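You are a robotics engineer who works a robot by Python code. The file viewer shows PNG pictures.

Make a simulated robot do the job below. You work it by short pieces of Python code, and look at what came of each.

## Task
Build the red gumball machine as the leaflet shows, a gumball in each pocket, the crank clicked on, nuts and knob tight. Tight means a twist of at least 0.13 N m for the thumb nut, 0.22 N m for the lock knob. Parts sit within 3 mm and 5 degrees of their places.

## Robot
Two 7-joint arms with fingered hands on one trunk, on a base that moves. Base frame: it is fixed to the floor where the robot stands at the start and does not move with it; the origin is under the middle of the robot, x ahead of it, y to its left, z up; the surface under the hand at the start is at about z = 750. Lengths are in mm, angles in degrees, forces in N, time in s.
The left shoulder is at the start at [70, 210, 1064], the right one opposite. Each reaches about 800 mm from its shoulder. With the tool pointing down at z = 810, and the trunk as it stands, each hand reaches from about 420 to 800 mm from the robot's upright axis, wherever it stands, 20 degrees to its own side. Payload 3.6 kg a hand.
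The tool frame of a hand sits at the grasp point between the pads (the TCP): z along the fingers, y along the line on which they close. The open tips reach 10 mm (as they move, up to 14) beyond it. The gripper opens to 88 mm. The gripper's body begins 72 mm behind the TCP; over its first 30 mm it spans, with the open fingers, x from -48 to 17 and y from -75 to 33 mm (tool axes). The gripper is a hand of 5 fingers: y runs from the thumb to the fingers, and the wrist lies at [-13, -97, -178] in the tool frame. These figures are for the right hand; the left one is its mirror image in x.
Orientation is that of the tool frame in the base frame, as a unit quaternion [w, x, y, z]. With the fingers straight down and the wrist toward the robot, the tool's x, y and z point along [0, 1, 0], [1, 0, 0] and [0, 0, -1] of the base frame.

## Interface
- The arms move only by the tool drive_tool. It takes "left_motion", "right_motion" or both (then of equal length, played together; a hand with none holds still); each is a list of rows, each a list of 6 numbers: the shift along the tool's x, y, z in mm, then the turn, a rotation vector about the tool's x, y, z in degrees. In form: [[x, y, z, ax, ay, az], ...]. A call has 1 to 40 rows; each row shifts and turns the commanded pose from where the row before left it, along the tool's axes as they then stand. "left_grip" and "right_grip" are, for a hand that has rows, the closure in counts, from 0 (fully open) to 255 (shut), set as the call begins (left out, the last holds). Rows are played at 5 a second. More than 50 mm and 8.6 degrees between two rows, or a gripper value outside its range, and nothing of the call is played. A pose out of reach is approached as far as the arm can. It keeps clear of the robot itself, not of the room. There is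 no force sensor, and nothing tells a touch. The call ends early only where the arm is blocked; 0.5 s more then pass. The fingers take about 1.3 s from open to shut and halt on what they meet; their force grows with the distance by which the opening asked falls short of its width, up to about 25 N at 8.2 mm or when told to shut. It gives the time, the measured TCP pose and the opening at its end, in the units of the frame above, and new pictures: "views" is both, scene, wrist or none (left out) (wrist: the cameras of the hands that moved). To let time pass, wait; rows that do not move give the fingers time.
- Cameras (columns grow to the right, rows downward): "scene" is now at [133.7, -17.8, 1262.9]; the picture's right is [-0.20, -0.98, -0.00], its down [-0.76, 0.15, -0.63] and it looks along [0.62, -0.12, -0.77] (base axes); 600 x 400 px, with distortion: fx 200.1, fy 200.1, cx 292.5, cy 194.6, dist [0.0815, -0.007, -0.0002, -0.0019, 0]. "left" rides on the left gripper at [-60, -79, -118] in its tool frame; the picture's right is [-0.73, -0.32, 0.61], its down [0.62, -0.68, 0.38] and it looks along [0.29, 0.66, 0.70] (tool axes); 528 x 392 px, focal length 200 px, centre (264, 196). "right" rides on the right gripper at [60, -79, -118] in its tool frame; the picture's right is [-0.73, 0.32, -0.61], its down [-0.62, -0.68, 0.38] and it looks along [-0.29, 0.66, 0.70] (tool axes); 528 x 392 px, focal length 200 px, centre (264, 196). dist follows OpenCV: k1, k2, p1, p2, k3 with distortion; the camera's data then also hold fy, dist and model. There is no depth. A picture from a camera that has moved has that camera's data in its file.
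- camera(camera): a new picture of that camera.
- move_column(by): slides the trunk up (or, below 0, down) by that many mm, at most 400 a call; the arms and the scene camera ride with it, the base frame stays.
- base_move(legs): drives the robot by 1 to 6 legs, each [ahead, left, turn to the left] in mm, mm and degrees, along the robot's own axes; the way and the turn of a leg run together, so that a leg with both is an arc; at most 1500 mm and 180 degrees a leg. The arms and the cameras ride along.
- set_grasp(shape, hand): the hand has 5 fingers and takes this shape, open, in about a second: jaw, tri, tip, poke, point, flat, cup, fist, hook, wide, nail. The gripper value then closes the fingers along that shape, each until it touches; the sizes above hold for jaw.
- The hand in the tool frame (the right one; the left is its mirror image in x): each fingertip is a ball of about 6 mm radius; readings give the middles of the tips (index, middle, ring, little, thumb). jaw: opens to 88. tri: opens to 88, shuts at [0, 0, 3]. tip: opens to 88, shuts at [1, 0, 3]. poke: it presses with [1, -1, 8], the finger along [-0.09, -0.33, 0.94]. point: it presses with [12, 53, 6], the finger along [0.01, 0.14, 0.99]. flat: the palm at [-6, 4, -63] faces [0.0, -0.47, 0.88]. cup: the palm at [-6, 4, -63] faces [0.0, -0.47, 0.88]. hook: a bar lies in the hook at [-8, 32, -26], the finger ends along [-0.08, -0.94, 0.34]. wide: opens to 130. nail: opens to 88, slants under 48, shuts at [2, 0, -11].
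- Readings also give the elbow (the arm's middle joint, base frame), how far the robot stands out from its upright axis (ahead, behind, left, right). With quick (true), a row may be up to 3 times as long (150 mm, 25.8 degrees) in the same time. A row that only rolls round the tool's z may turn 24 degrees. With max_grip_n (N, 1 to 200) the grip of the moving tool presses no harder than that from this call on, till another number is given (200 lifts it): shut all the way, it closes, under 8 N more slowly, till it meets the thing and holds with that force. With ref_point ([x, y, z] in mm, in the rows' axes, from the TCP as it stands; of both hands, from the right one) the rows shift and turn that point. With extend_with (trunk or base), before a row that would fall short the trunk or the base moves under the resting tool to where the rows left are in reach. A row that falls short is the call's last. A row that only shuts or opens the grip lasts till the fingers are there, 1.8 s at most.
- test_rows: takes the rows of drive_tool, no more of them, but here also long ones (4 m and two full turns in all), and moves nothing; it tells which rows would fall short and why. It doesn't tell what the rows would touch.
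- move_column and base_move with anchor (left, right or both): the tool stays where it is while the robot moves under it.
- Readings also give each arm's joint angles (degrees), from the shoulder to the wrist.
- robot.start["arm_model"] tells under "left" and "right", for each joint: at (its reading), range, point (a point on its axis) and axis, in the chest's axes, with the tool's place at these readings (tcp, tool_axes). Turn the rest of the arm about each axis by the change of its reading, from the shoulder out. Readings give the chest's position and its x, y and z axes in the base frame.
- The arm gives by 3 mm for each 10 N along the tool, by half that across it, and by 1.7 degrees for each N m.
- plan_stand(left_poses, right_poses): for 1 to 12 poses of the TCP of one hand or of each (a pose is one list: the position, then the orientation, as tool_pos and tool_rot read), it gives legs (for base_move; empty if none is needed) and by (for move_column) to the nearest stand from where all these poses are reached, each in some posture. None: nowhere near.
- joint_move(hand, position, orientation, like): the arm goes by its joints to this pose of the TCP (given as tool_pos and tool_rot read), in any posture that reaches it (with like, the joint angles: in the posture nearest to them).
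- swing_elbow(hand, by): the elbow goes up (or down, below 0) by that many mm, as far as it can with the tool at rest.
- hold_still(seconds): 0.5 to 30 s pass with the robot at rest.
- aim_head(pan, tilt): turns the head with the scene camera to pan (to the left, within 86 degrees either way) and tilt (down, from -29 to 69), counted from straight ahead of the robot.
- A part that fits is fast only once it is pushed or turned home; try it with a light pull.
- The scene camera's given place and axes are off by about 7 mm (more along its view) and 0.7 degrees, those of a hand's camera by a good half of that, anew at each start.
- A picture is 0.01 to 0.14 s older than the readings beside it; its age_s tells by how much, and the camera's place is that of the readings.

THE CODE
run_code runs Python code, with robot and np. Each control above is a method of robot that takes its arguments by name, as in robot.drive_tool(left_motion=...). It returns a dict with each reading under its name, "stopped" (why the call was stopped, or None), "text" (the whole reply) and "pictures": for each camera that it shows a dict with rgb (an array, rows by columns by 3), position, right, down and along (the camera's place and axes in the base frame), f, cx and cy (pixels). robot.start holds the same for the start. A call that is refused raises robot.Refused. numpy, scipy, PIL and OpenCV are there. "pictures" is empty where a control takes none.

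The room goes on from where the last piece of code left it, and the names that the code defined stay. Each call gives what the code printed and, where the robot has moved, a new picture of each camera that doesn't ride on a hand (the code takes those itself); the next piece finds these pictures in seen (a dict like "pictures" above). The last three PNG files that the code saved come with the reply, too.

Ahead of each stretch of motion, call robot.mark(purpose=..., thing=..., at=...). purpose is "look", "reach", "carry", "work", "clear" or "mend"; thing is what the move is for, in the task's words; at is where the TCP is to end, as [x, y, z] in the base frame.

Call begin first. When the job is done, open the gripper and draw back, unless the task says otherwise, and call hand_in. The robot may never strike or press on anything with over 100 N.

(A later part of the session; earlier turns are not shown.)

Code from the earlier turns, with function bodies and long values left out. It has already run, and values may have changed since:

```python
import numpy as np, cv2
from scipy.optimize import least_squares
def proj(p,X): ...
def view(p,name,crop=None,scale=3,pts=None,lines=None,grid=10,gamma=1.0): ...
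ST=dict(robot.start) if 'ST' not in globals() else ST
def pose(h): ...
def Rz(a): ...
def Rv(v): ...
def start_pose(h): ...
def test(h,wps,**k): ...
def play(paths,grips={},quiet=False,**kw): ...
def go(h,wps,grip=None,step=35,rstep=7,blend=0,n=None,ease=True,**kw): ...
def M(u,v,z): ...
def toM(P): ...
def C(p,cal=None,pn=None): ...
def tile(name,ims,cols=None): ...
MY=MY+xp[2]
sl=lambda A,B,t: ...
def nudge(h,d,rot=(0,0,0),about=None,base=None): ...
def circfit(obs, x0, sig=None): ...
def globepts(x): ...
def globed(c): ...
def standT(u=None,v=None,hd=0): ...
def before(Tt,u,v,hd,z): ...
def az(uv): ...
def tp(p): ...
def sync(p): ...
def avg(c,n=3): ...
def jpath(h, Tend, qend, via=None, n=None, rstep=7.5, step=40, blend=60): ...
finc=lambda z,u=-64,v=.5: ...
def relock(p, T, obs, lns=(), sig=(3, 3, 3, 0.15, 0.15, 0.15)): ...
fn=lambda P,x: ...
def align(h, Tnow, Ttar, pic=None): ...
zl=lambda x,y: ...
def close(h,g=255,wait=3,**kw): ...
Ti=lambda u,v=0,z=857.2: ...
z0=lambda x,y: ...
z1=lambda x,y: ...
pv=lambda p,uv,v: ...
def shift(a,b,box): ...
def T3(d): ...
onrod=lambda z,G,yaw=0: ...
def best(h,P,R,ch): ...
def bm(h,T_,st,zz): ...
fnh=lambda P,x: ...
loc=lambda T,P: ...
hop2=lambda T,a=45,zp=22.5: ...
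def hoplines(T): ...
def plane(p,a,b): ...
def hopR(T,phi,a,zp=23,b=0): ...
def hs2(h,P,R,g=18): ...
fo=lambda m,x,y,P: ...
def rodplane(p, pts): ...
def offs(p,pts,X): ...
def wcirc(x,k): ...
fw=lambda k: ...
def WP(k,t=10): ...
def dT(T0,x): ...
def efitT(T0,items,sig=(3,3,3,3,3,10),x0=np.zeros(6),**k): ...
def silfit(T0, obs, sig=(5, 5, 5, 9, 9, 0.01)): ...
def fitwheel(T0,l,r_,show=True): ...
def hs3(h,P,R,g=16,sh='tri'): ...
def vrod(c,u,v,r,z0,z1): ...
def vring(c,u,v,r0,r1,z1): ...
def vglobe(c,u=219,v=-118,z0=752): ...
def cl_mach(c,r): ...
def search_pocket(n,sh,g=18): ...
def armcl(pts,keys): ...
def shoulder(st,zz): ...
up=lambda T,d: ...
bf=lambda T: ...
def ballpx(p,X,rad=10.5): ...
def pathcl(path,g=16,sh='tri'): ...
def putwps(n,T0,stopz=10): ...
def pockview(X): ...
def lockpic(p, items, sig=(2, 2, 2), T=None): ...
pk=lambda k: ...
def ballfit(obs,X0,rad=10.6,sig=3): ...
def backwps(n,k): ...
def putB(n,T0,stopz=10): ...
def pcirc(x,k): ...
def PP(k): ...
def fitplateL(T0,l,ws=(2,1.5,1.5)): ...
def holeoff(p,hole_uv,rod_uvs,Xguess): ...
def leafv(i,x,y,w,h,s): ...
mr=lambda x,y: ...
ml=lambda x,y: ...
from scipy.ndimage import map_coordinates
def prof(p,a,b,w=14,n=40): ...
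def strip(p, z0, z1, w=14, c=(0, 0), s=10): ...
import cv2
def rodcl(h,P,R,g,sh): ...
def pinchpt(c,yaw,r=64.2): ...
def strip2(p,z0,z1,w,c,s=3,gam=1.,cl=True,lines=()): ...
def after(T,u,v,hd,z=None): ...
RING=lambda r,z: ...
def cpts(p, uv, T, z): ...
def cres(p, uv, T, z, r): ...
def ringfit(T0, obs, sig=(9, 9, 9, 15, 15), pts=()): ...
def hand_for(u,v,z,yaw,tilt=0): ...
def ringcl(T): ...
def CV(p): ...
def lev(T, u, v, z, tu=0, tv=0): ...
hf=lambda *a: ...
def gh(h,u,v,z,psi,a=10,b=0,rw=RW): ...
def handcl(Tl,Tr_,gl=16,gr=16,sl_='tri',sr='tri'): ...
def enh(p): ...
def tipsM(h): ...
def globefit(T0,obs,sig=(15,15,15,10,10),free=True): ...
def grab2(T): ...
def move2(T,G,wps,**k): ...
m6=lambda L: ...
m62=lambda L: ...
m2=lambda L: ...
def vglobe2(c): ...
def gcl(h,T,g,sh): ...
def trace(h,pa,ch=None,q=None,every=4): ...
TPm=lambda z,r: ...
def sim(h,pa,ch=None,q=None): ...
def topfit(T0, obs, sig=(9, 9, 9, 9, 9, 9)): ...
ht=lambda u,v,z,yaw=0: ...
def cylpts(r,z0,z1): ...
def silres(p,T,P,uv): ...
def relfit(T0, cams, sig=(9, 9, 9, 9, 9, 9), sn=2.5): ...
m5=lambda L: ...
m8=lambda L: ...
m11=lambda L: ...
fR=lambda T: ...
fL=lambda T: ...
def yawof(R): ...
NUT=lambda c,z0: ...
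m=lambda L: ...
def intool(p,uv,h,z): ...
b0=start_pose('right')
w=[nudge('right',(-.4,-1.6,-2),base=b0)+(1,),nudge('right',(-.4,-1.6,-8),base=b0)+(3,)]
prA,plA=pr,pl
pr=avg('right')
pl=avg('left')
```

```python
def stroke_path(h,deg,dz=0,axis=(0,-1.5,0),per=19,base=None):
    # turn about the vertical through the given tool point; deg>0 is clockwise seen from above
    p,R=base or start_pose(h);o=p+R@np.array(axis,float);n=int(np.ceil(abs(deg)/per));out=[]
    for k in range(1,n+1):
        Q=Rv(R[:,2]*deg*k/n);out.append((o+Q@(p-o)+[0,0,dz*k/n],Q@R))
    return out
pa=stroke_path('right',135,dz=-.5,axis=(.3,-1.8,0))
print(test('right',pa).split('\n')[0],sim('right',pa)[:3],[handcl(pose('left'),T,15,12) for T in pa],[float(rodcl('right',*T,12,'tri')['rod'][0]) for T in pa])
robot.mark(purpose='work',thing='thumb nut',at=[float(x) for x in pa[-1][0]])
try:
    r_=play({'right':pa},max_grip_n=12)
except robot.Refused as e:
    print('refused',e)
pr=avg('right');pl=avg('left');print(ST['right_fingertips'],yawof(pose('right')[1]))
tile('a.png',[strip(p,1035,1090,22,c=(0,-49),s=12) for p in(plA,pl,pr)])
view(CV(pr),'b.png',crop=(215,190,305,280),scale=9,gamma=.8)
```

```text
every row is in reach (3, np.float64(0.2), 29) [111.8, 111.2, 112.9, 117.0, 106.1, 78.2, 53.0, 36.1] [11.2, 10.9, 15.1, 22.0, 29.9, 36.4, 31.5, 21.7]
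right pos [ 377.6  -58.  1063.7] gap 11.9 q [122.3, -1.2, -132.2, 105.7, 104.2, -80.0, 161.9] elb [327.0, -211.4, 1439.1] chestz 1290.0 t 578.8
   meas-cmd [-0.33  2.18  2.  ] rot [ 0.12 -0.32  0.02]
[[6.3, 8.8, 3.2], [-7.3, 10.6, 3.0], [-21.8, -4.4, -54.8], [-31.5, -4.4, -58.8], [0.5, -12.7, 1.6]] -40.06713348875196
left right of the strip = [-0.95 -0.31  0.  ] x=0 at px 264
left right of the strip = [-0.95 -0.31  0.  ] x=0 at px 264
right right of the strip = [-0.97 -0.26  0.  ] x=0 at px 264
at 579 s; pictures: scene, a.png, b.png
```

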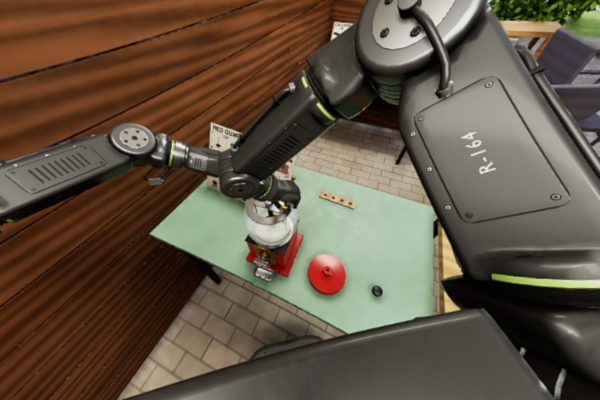

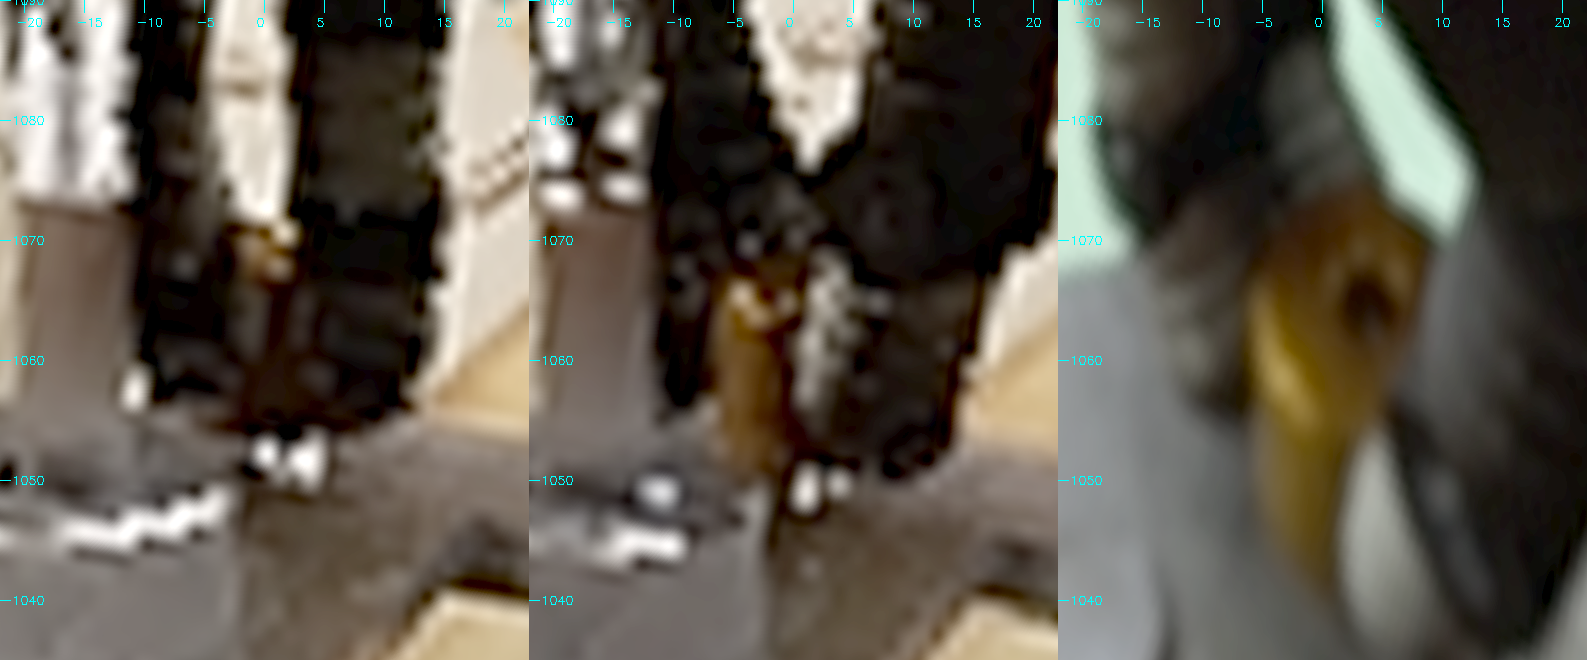

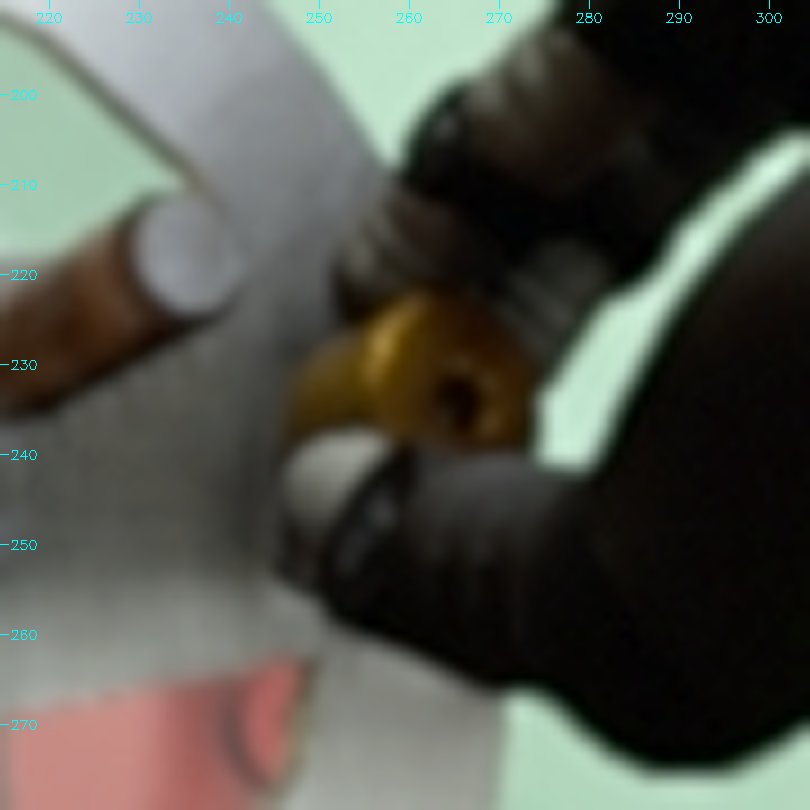

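```python
def restroke(h,back,fwd,dz=-.4,n_=12,g=182,axis=(0,-1.6,0),per=19,shift=(0,0,0),fper=None):
    b=start_pose(h)
    pa=[b]*2+stroke_path(h,-back,axis=axis,per=22)
    pa=[(P+Rz(MY)@np.array(shift)*min(1,max(0,(i-1)/4)),R) for i,(P,R) in enumerate(pa)]
    r=play({h:pa},{h:g},quiet=True)
    if r['stopped']: print('STOP',r['stopped']);return r
    b=start_pose(h)
    r=play({h:[b]*3},{h:255},max_grip_n=n_,quiet=True);t0=np.array(ST[h+'_fingertips'])[[0,1,4]]
    r=play({h:stroke_path(h,fwd,dz=dz,axis=axis,per=fper or per)})
    print('tips before',t0.round(1).tolist(),'after',np.array(ST[h+'_fingertips'])[[0,1,4]].tolist(),'yaw',round(yawof(pose(h)[1]),1));return r
plA=pl
r_=restroke('right',180,128)
pr=avg('right');pl=avg('left')
tile('a.png',[strip(p,1035,1090,22,c=(0,-49),s=12) for p in(plA,pl,pr)])
view(CV(pr),'b.png',crop=(215,190,305,280),scale=9,gamma=.8)
```

```text
right pos [ 377.8  -58.3 1062.8] gap 10.1 q [113.8, 18.7, -123.0, 125.2, 63.0, -79.0, 131.6] elb [377.7, -304.1, 1398.6] chestz 1288.9 t 586.6
   meas-cmd [-0.71  0.61  1.5 ] rot [ 0.33 -0.16 -0.05]
tips before [[6.8, 7.9, 3.1], [-7.0, 9.7, 2.6], [-0.5, -15.0, 1.1]] after [[7.9, 7.0, 3.1], [-5.7, 10.6, 4.2], [0.5, -12.8, 2.2]] yaw 11.9
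left right of the strip = [-0.95 -0.31  0.  ] x=0 at px 264
left right of the strip = [-0.95 -0.31  0.  ] x=0 at px 264
right right of the strip = [-0.41 -0.91  0.  ] x=0 at px 264
at 587 s; pictures: scene, a.png, b.png
```

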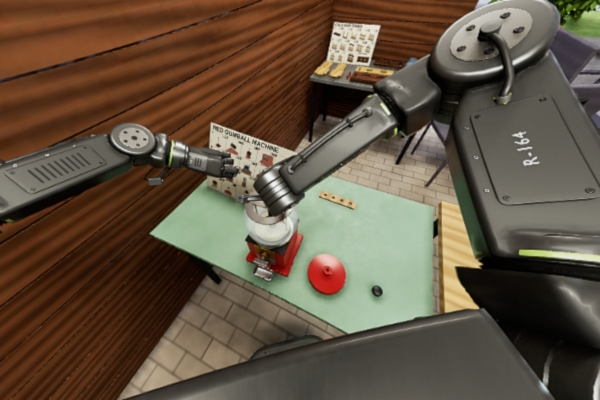

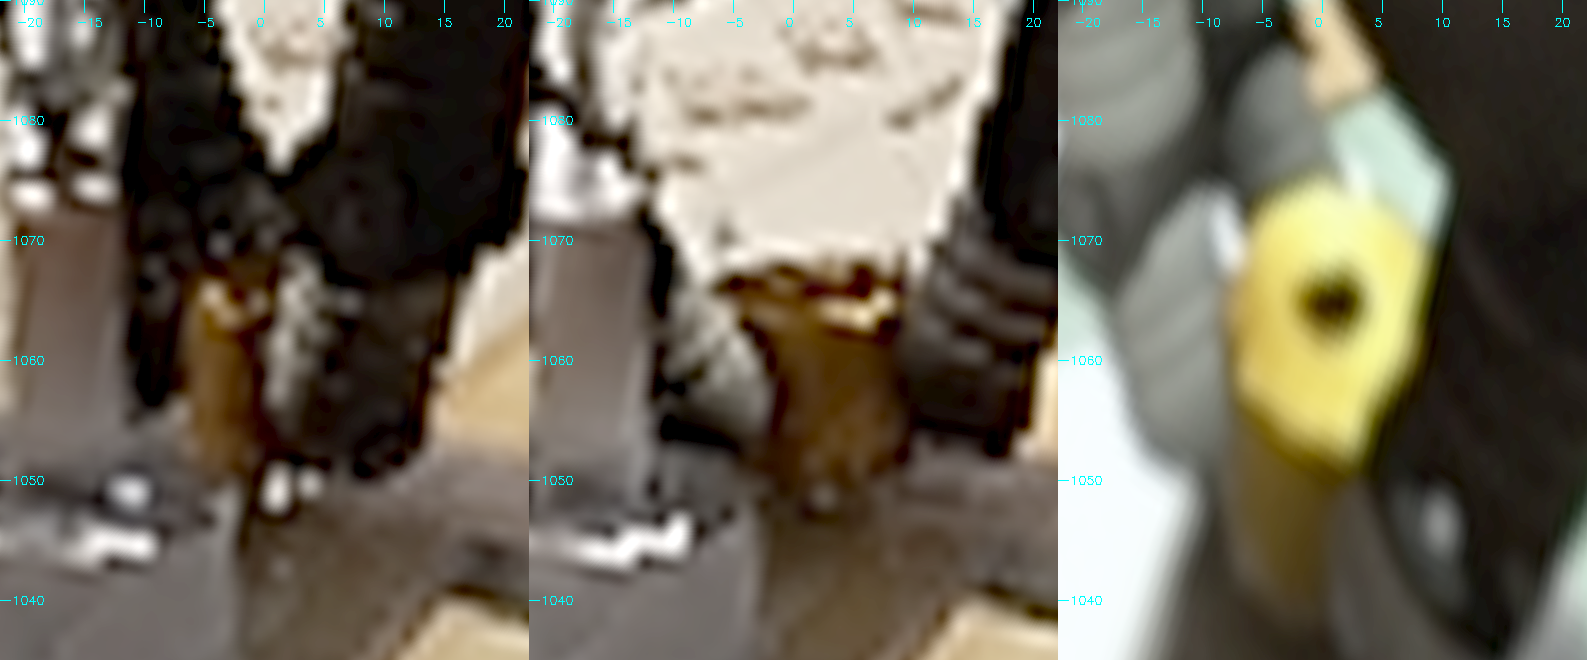

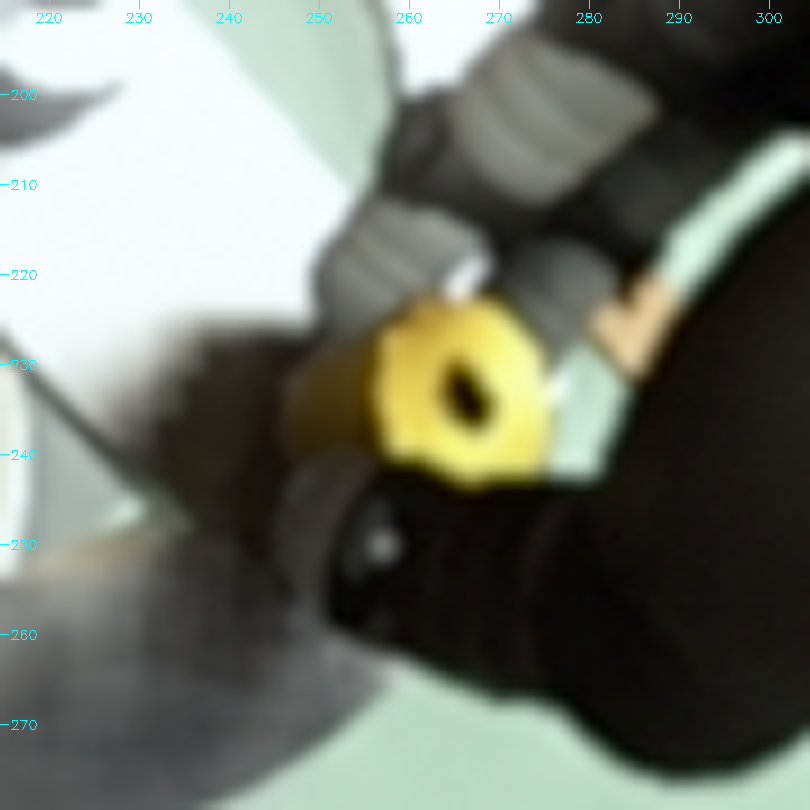

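```python
ref=[(pl,pr)]
for k in range(2):
    r_=restroke('right',128,128,dz=-.3)
    ref.append((avg('left',5),avg('right')))
box=proj(C(pl),np.array([M(-1,-49,1058)]))[0].round().astype(int);print(box)
cr=(box[0]-22,box[1]-18,box[0]+22,box[1]+18)
tile('a.png',[view(CV(a),'x.png',crop=cr,scale=14,gamma=.6) for a,b in ref])
tile('b.png',[view(CV(b),'x.png',crop=(235,205,295,265),scale=10,gamma=.8) for a,b in ref])
```

```text
right pos [ 378.6  -57.2 1062.3] gap 9.4 q [112.7, 19.2, -122.0, 125.2, 62.3, -80.2, 131.1] elb [375.6, -303.8, 1389.0] chestz 1289.7 t 593.7
   meas-cmd [0.09 1.71 1.3 ] rot [ 0.41 -0.24 -0.05]
tips before [[7.9, 3.8, 3.2], [-7.6, 8.6, 3.1], [-0.2, -15.6, 1.4]] after [[7.6, 8.1, 3.1], [-7.2, 9.9, 4.1], [0.6, -13.2, 3.2]] yaw 11.9
right pos [ 376.3  -56.8 1061.2] gap 11.2 q [112.6, 19.3, -122.0, 125.4, 62.3, -80.3, 131.3] elb [377.3, -306.0, 1389.6] chestz 1288.7 t 601.0
   meas-cmd [-2.21  2.11  0.5 ] rot [ 0.49 -0.16 -0.05]
tips before [[6.9, 7.6, 3.0], [-6.5, 8.9, 2.8], [-0.7, -16.6, 1.5]] after [[7.8, 7.0, 3.9], [-8.3, 10.0, 3.8], [-0.6, -12.6, 0.8]] yaw 11.9
[257 114]
at 601 s; pictures: scene, a.png, x.png, b.png
```

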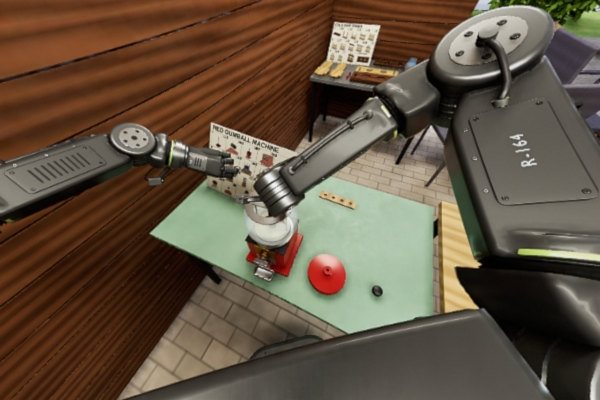

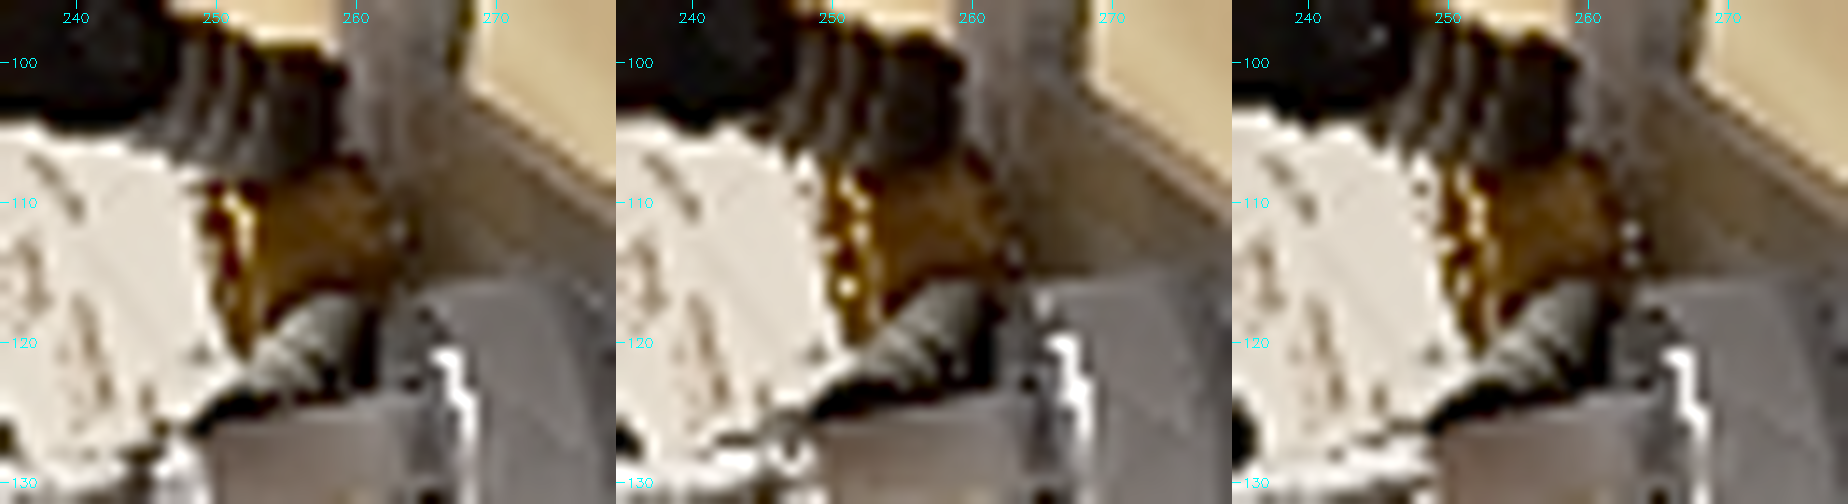

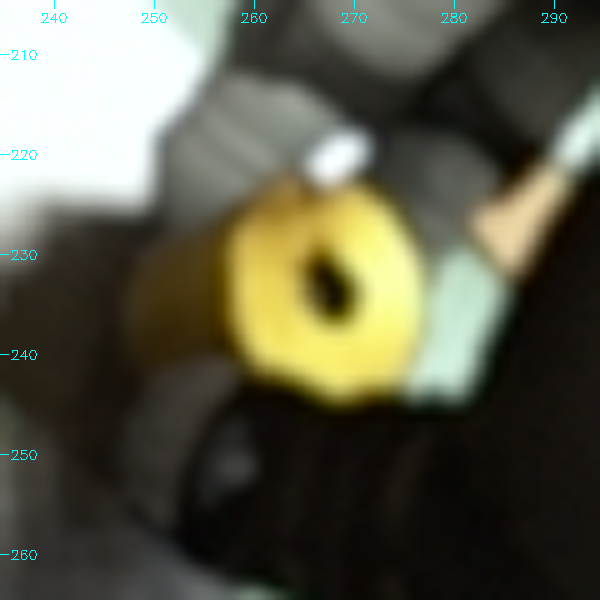

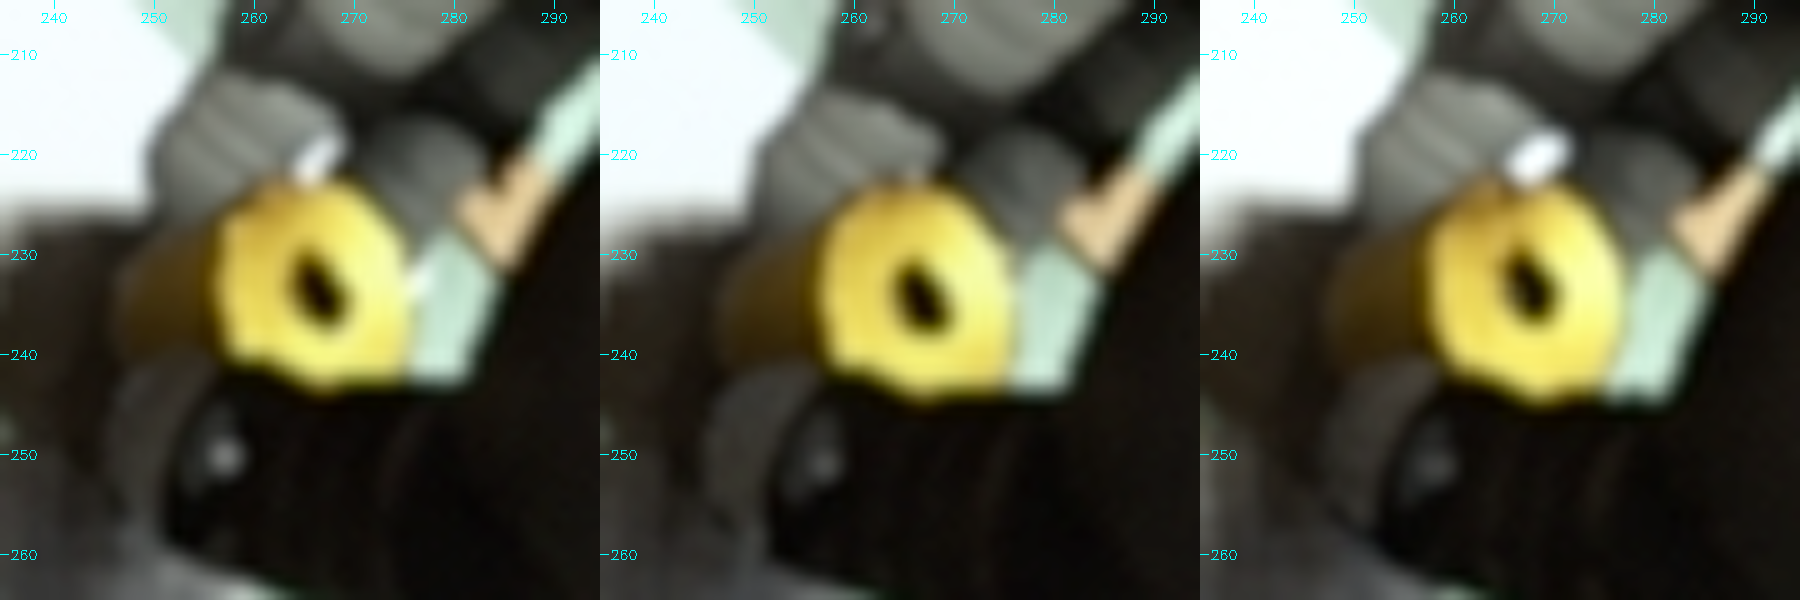

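```python
def reg(a,b,box,up=1):
    # shift of picture b against a inside the box (pixels)
    x0,y0,x1,y1=box;A=cv2.GaussianBlur(a['rgb'].astype(np.float32),(0,0),.8);B=cv2.GaussianBlur(b['rgb'].astype(np.float32),(0,0),.8)
    X,Y=np.meshgrid(np.arange(x0,x1,dtype=np.float32),np.arange(y0,y1,dtype=np.float32));a_=A[y0:y1,x0:x1]
    def f(d):
        b_=np.stack([map_coordinates(B[...,k],[Y+d[1],X+d[0]],order=3,prefilter=False) for k in range(3)],-1)
        a2=np.stack([map_coordinates(A[...,k],[Y,X],order=3,prefilter=False) for k in range(3)],-1)
        return (b_*a2.mean()/b_.mean()-a2).ravel()
    o=least_squares(f,np.zeros(2),loss='soft_l1',f_scale=8,diff_step=None,jac=lambda x:np.array([(f(x+d)-f(x-d))/.2 for d in np.eye(2)*.1]).T);return o.x.round(2)
for a,b in ref[1:]:
    print('left: window',reg(ref[0][0],a,(263,80,285,112)),'near rod',reg(ref[0][0],a,(280,136,302,150)),'nut top',reg(ref[0][0],a,(246,108,256,118)),'bg',reg(ref[0][0],a,(232,106,245,124)))
    print('right: hole',reg(ref[0][1],b,(261,227,273,240)),'plate edge',reg(ref[0][1],b,(215,185,256,225)),reg(ref[0][1],b,(205,222,240,262)))
view(CV(ref[-1][1]),'b.png',crop=(130,110,330,330),scale=5,gamma=.8)
```

```text
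left: window [ 0.03 -0.35] near rod [ 0.18 -0.55] nut top [ 0.14 -0.38] bg [-0.01 -0.22]
right: hole [0.37 0.96] plate edge [0.29 0.16] [0.46 0.9 ]
left: window [-0.02 -0.26] near rod [-0.02 -0.29] nut top [ 0.26 -0.41] bg [ 0.18 -0.47]
right: hole [ 1.1  -0.41] plate edge [ 1.1  -1.19] [ 1.35 -0.48]
at 601 s; pictures: b.png
```

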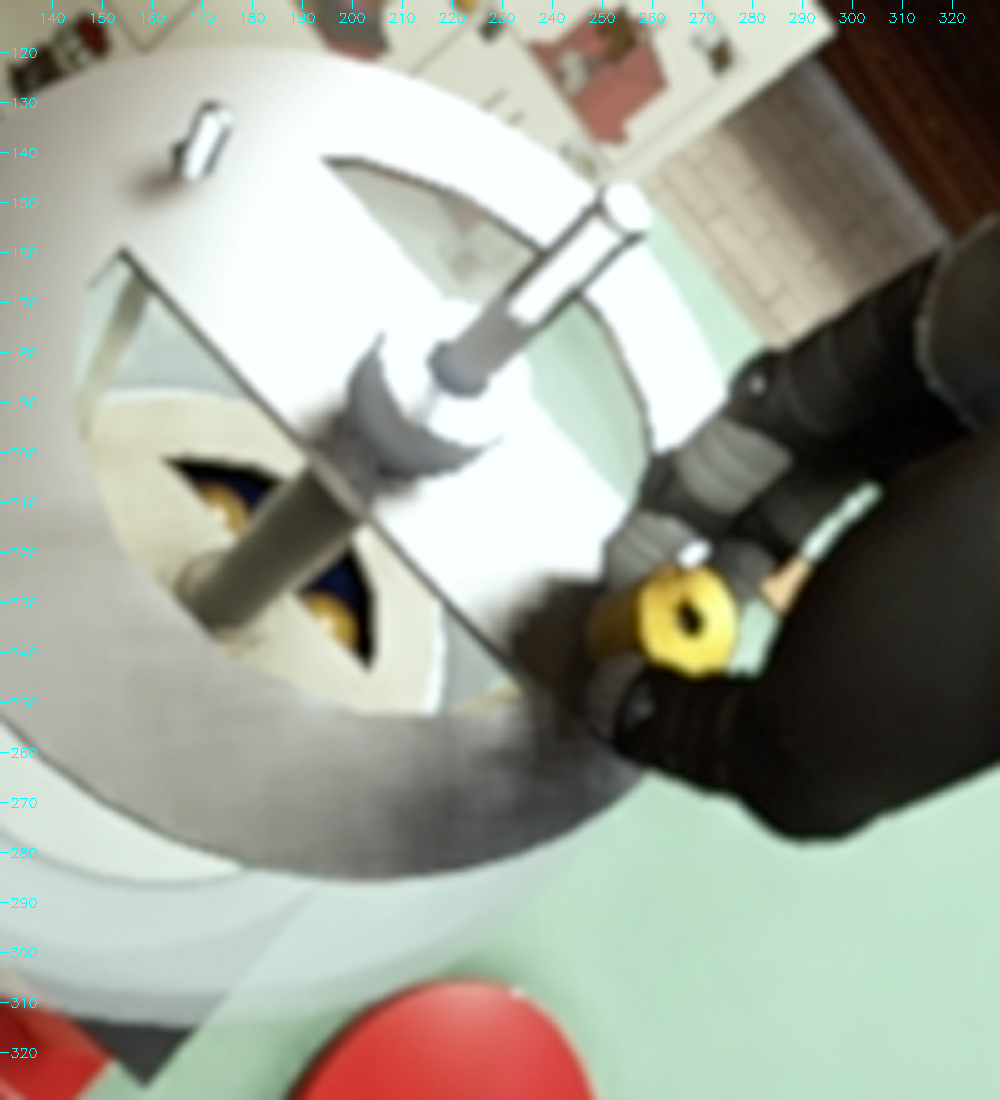

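```python
import inspect
pl=avg('left',4);pr=avg('right',4);ps=avg('scene',2)
print(toM(pose('right')[0]),toM(start_pose('right')[0]),yawof(pose('right')[1]),ST['right_fingertips'],ST['right_finger_gap'],ST['right_joint angles'])
print(tipsM('right'))
print(ST["right joints allow a turn about the tool's z of"])
from PIL import Image
a=strip(pl,1040,1085,w=22,c=(-1.5,-48.3),s=14);b=strip(pr,1040,1085,w=22,c=(-1.5,-48.3),s=14)
Image.fromarray(np.hstack([a,b])).save('s1.png')
Image.fromarray(np.hstack([cv2.resize(pl['rgb'],None,fx=1.8,fy=1.8,interpolation=cv2.INTER_CUBIC),cv2.resize(pr['rgb'],None,fx=1.8,fy=1.8,interpolation=cv2.INTER_CUBIC)])).save('s2.png')
Image.fromarray(cv2.resize(ps['rgb'],None,fx=2.5,fy=2.5,interpolation=cv2.INTER_CUBIC)).save('s3.png')
```

```text
[  -2.91  -48.26 1061.44] [  -1.39  -50.55 1060.7 ] 12.012474155837717 [[7.8, 7.0, 3.9], [-8.3, 10.0, 3.8], [-21.9, -4.1, -55.0], [-30.6, -4.2, -60.0], [-0.6, -12.6, 0.8]] 11.2 [112.6, 19.3, -122.0, 125.4, 62.3, -80.3, 131.3]
[[   2.31  -39.13 1057.62]
 [   8.6   -54.26 1057.57]
 [ -15.11  -51.46 1060.62]]
[90.0, -80.0]
left right of the strip = [-0.95 -0.3   0.  ] x=0 at px 308
right right of the strip = [-0.4  -0.92  0.  ] x=0 at px 308
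at 601 s; pictures: s1.png, s2.png, s3.png
```

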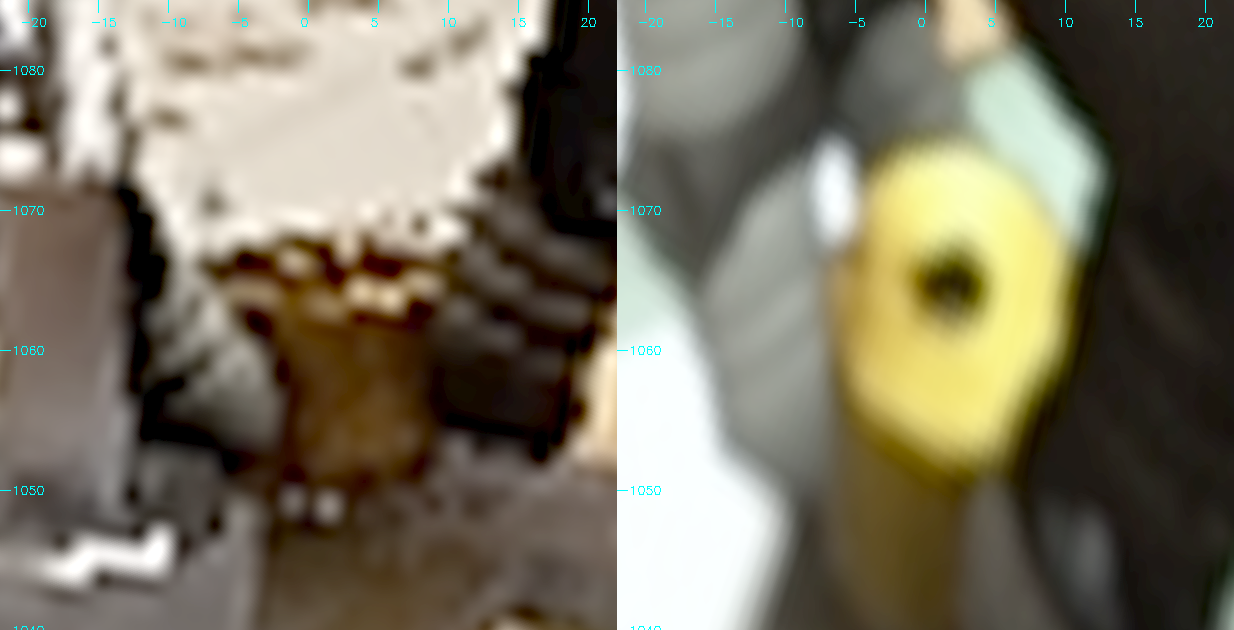

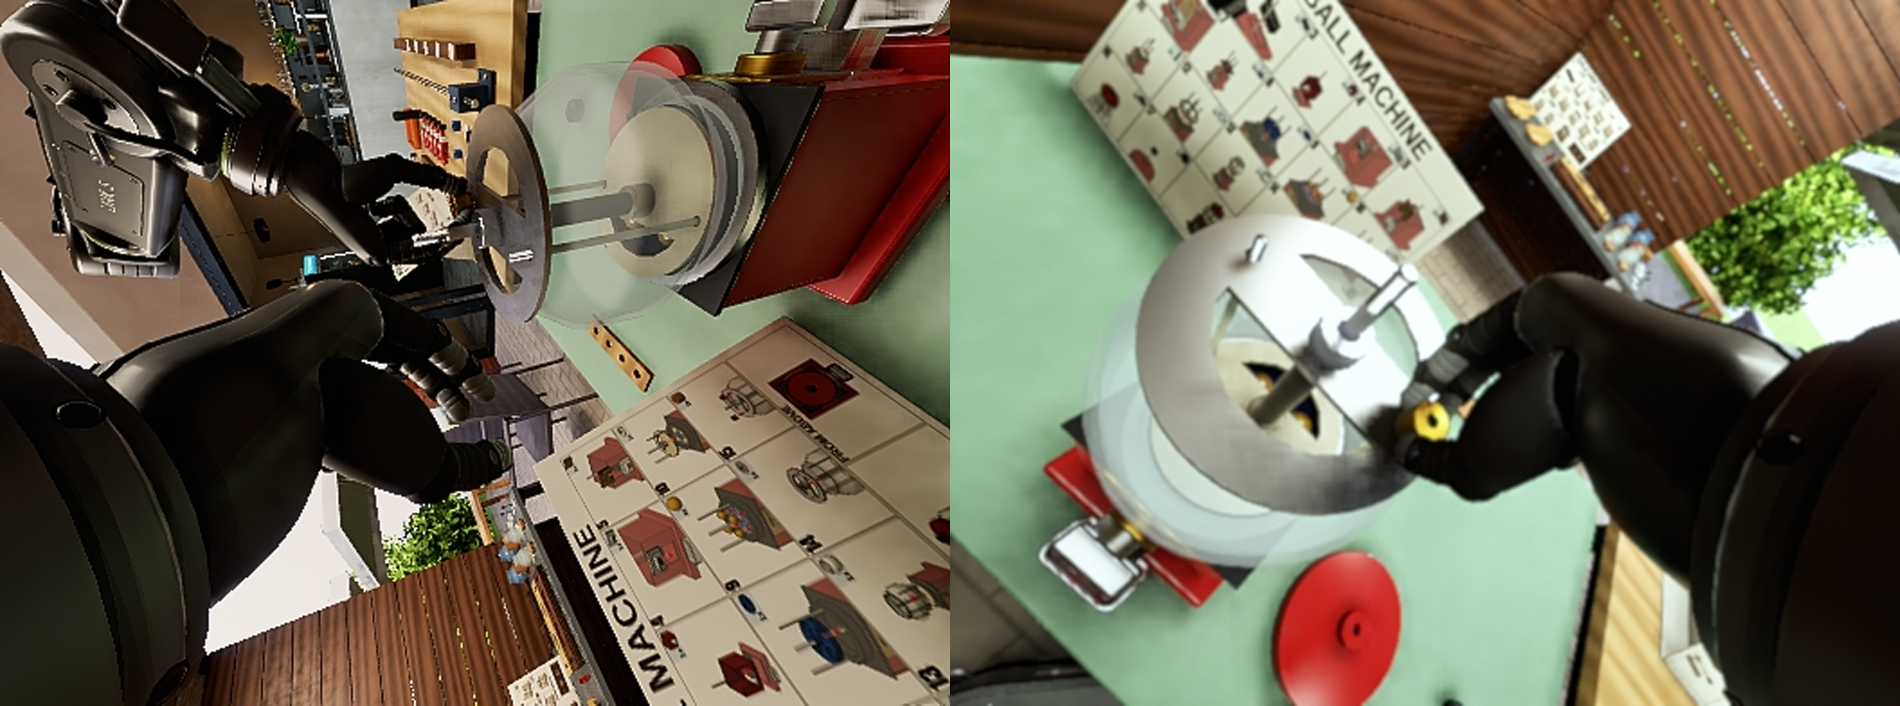

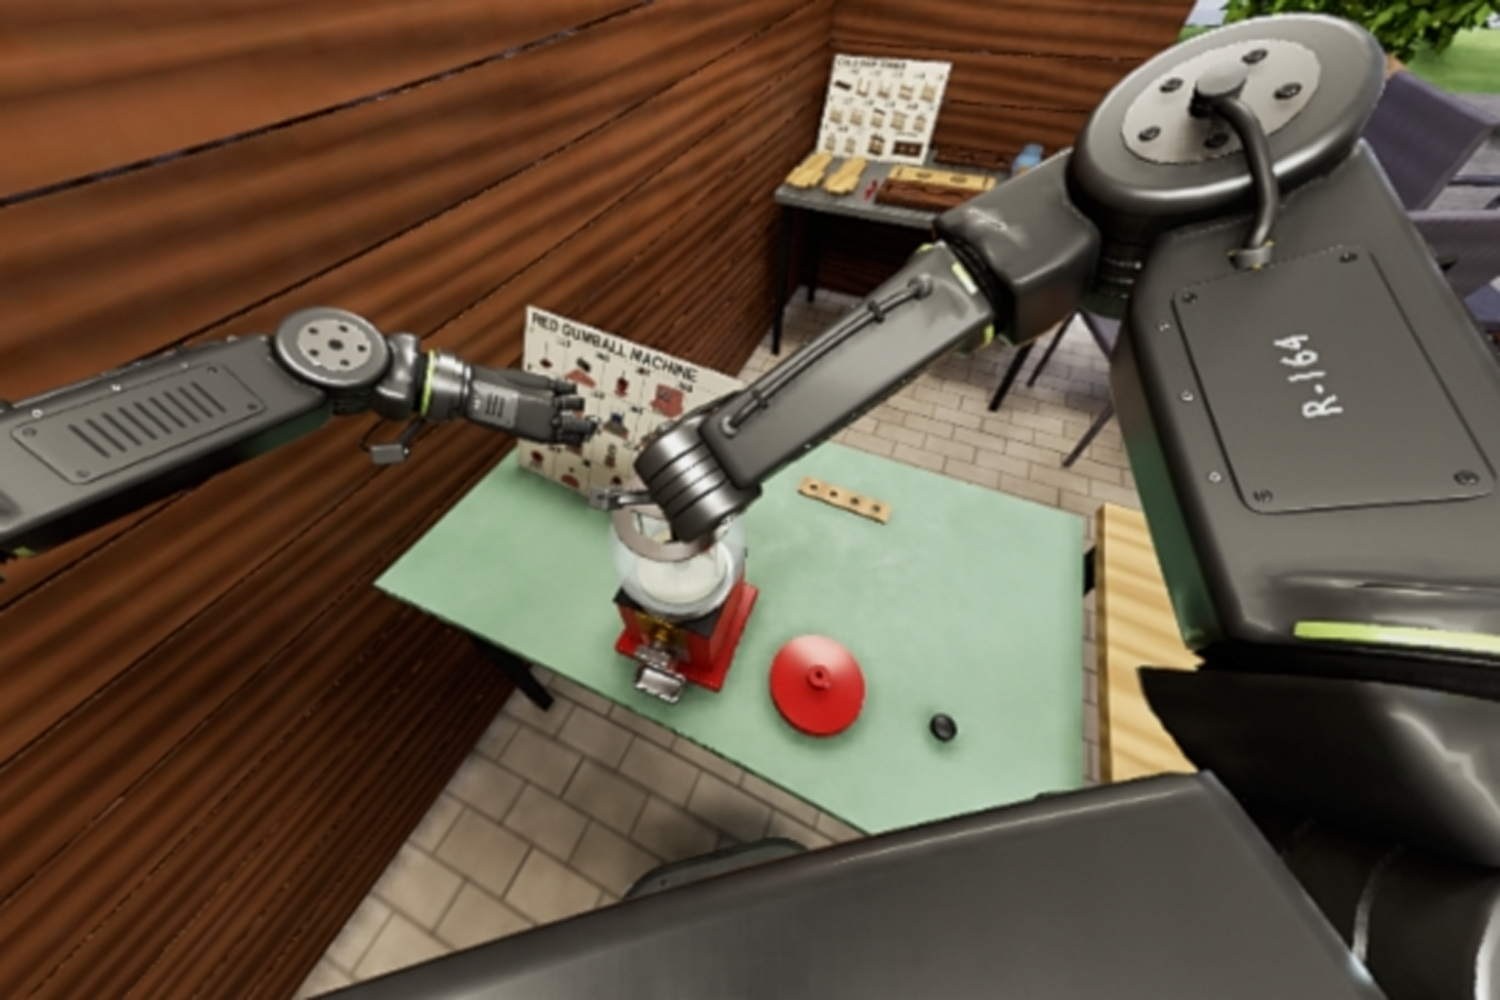

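```python
b0=start_pose('right')
robot.mark(purpose='work',thing='thumb nut',at=(b0[0]+[0,0,3]).tolist())
r=play({'right':[nudge('right',(0,0,1.5)),nudge('right',(0,0,3))]})
pl2=avg('left',4);pr2=avg('right',4)
print(toM(pose('right')[0]),toM(start_pose('right')[0]),ST['right_fingertips'])
print('left nut',reg(pl,pl2,(250,108,263,119)),'left hand',reg(pl,pl2,(215,80,250,105)))
a=strip(pl,1040,1085,w=22,c=(-1.5,-48.3),s=11);b=strip(pl2,1040,1085,w=22,c=(-1.5,-48.3),s=11)
c=cv2.resize(pr['rgb'][210:260,240:290],(495,495),interpolation=cv2.INTER_CUBIC);d=cv2.resize(pr2['rgb'][210:260,240:290],(495,495),interpolation=cv2.INTER_CUBIC)
Image.fromarray(np.hstack([a,b,c,d])).save('s1.png')
print('right nut',reg(pr,pr2,(256,224,276,246)),'right hub',reg(pr,pr2,(195,160,245,215)))
```

```text
right pos [ 378.7  -56.4 1063.8] gap 10.8 q [115.6, 17.4, -124.7, 125.4, 63.8, -77.4, 132.8] elb [372.7, -299.6, 1406.8] chestz 1289.2 t 601.8
   meas-cmd [0.19 2.51 0.1 ] rot [ 0.24 -0.08 -0.22]
[  -1.3   -47.82 1062.63] [  -1.39  -50.55 1063.7 ] [[8.0, 8.2, 3.6], [-8.3, 10.0, 3.8], [-21.9, -4.1, -55.0], [-30.6, -4.2, -60.0], [-1.9, -14.0, 3.0]]
left nut [-0.14 -0.37] left hand [-0.17 -0.05]
left right of the strip = [-0.95 -0.3   0.  ] x=0 at px 242
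left right of the strip = [-0.95 -0.3   0.  ] x=0 at px 242
right nut [-1.15  0.09] right hub [-0.94  0.75]
at 602 s; pictures: scene, s1.png
```

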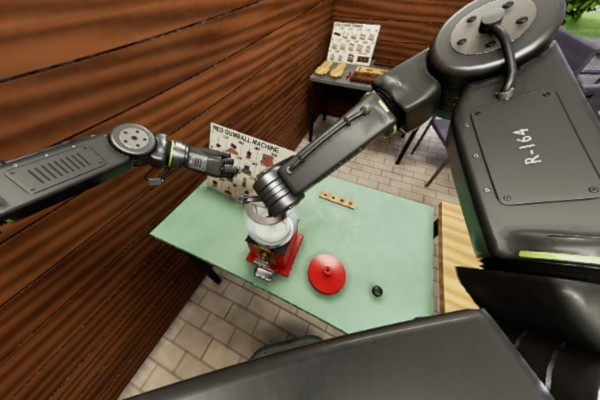

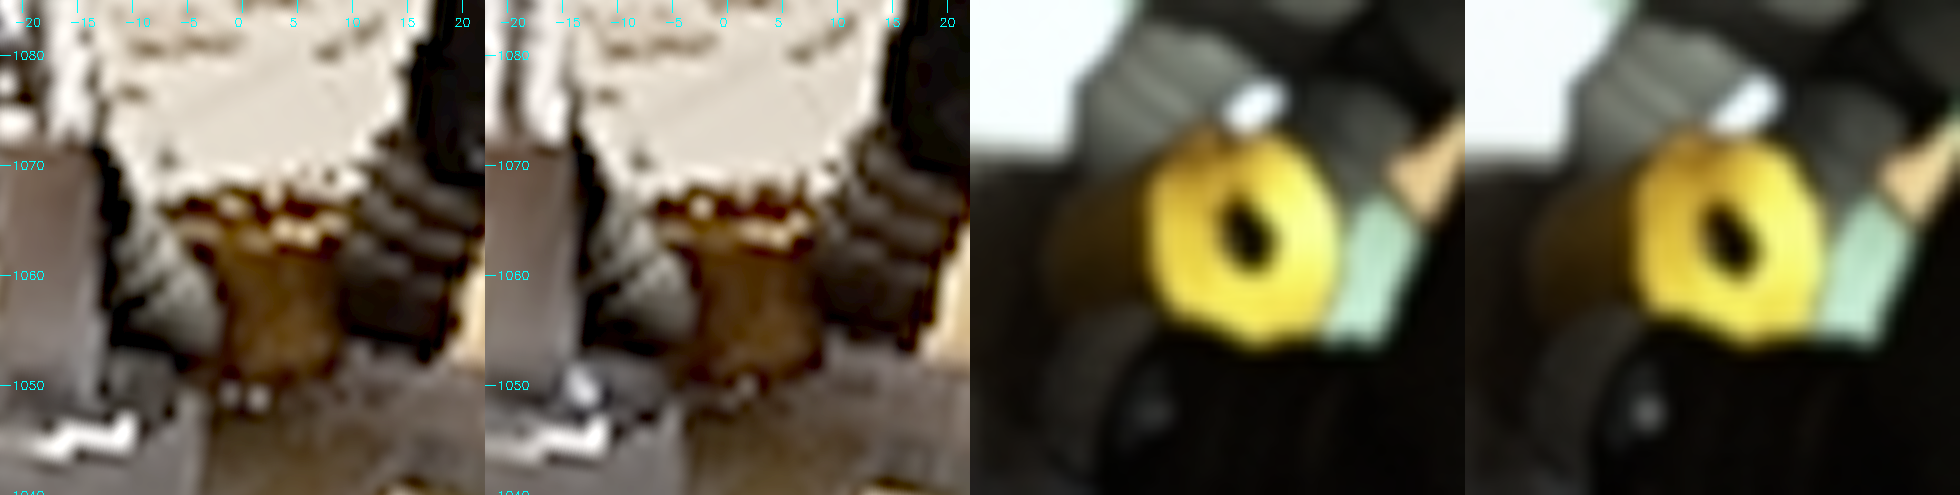

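```python
robot.mark(purpose='work',thing='thumb nut',at=(b0[0]+[0,0,-1]).tolist())
r=restroke('right',128,128,dz=-.3,shift=(0,0,-2.8))
for k in range(2):
    if not r['stopped']: r=restroke('right',128,128,dz=-.3)
pl3=avg('left',4);pr3=avg('right',4)
print(toM(pose('right')[0]),toM(start_pose('right')[0]),ST['right_fingertips'])
print('left nut',reg(pl,pl3,(250,108,263,119)),'left hand',reg(pl,pl3,(215,80,250,105)))
a=strip(pl,1040,1085,w=22,c=(-1.5,-48.3),s=11);b=strip(pl3,1040,1085,w=22,c=(-1.5,-48.3),s=11)
c=cv2.resize(pr['rgb'][210:260,240:290],(495,495),interpolation=cv2.INTER_CUBIC);d=cv2.resize(pr3['rgb'][210:260,240:290],(495,495),interpolation=cv2.INTER_CUBIC)
Image.fromarray(np.hstack([a,b,c,d])).save('s1.png')
print('right nut',reg(pr,pr3,(256,224,276,246)),'right hub',reg(pr,pr3,(195,160,245,215)))
```

```text
right pos [ 378.7  -56.5 1062.6] gap 2.8 q [113.0, 19.2, -122.2, 125.3, 62.4, -79.9, 131.1] elb [377.6, -304.6, 1393.6] chestz 1289.5 t 609.1
   meas-cmd [0.19 2.41 2.  ] rot [ 0.24 -0.08  0.11]
tips before [[8.1, 4.7, 3.9], [-7.0, 7.9, 4.3], [-0.2, -17.5, 3.3]] after [[10.1, 3.3, 4.9], [-9.0, 8.8, 4.7], [2.9, -13.2, 2.2]] yaw 12.1
right pos [ 379.2  -57.3 1062.7] gap 8.0 q [113.0, 19.2, -122.0, 125.3, 62.7, -80.1, 131.1] elb [379.0, -306.4, 1392.1] chestz 1289.1 t 616.9
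   meas-cmd [0.69 1.61 2.4 ] rot [ 0.25 -0.24  0.11]
tips before [[8.4, 6.0, 3.5], [-6.4, 8.3, 3.2], [1.0, -17.6, 2.7]] after [[8.2, 5.6, 3.6], [-8.8, 9.0, 4.7], [1.7, -13.7, 2.2]] yaw 12.1
right pos [ 376.7  -55.8 1062. ] gap 8.5 q [113.2, 19.1, -122.1, 125.3, 62.9, -80.0, 131.1] elb [376.2, -306.2, 1395.2] chestz 1288.6 t 624.5
   meas-cmd [-1.81  3.11  2.  ] rot [ 0.16  0.   -0.05]
tips before [[7.0, 6.4, 2.9], [-7.4, 8.2, 4.0], [1.4, -17.3, 2.9]] after [[8.1, 3.8, 3.2], [-10.7, 8.7, 4.0], [1.4, -13.8, 1.7]] yaw 11.9
[  -1.79  -46.89 1063.3 ] [  -1.39  -50.55 1060.  ] [[8.1, 3.8, 3.2], [-10.7, 8.7, 4.0], [-21.1, -3.0, -55.2], [-31.4, -4.7, -58.9], [1.4, -13.8, 1.7]]
left nut [-0.37 -2.76] left hand [-0.16  0.27]
left right of the strip = [-0.95 -0.3   0.  ] x=0 at px 242
left right of the strip = [-0.95 -0.3   0.  ] x=0 at px 242
right nut [-0.1   0.12] right hub [0.55 1.89]
at 625 s; pictures: scene, s1.png
```

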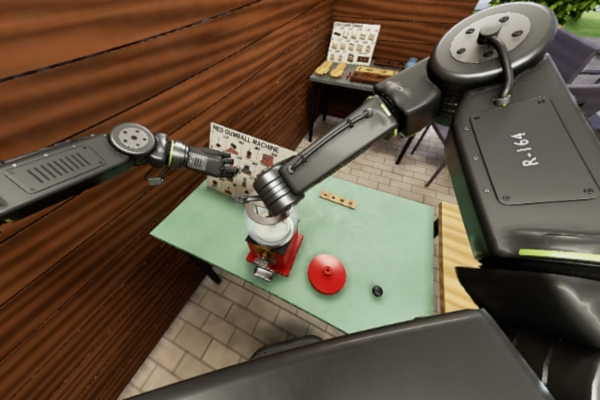

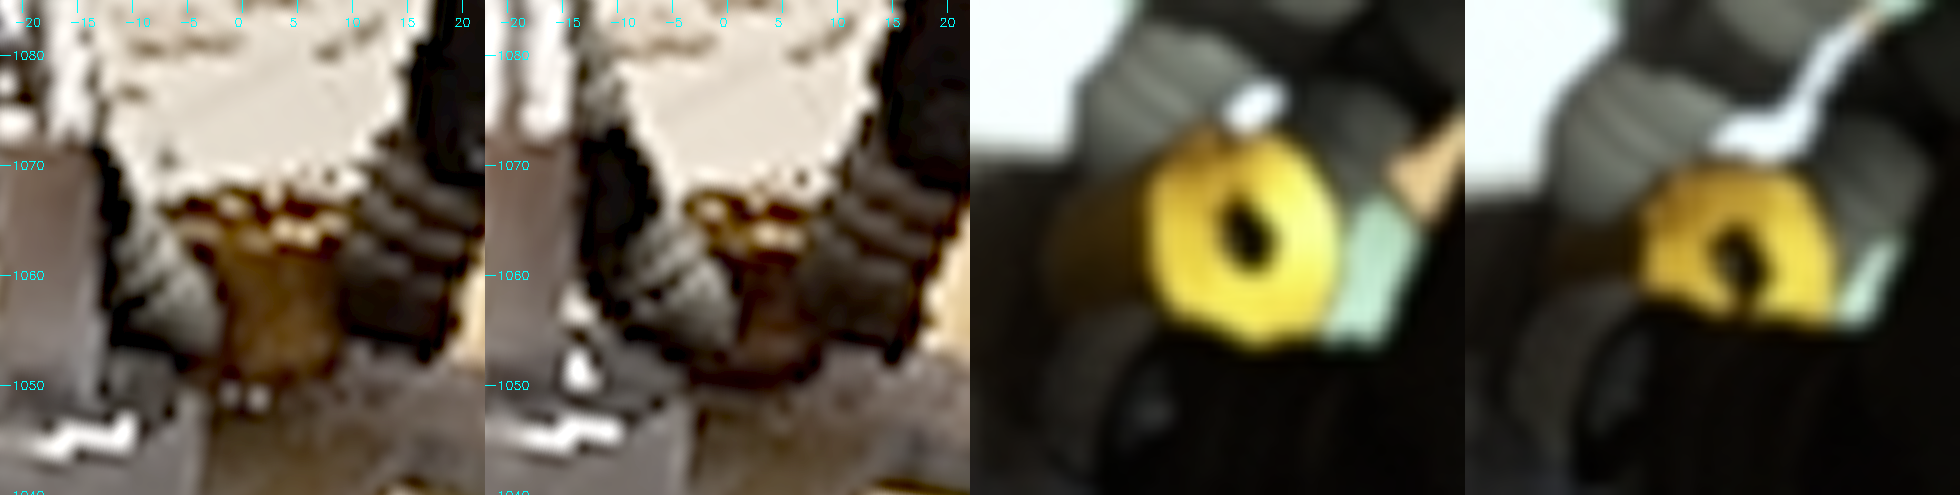

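```python
L=[x[0] for x in ref]+[pl,pl2,pl3]
ims=[cv2.resize((255*(p['rgb'][100:130,240:275]/255.)**.6).astype(np.uint8),None,fx=9,fy=9,interpolation=cv2.INTER_NEAREST) for p in L]
Image.fromarray(np.hstack(ims)).save('s1.png')
for p in L:
    g=p['rgb'].astype(float)[...,2]
    print(np.round(g[111:116,248:262].mean(0)).astype(int), np.round(p['rgb'].astype(float)[111:116,260:270,0].mean(0)).astype(int))
Rr=[x[1] for x in ref]+[pr,pr2,pr3]
ims=[cv2.resize((255*(p['rgb'][215:255,245:285]/255.)**.6).astype(np.uint8),None,fx=8,fy=8,interpolation=cv2.INTER_CUBIC) for p in Rr]
Image.fromarray(np.hstack(ims)).save('s2.png')
```

```text
[187  79  20   0  72   1   0   2   2   2   2   4   3   3] [34 30 24 28 17 24 29 35 42 49]
[177 108  20   0  32  10   0   1   2   2   2   2   4   4] [33 30 23 24 19 24 28 33 39 48]
[169 127  22   6  37  16   0   2   1   1   2   3   4   3] [35 27 18 46 17 23 29 35 43 48]
[173 130  22   6  38  16   0   2   1   1   1   3   4   3] [36 28 19 48 18 23 30 36 44 49]
[179 104  17   0  40   5   0   1   1   1   2   1   5   2] [30 23 24 29 17 25 31 39 49 53]
[182 142  22  20  34   9   3  35  36  29  19  14   3   0] [16  9  6 27 28 37 44 51 56 61]
at 625 s; pictures: s1.png, s2.png
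```

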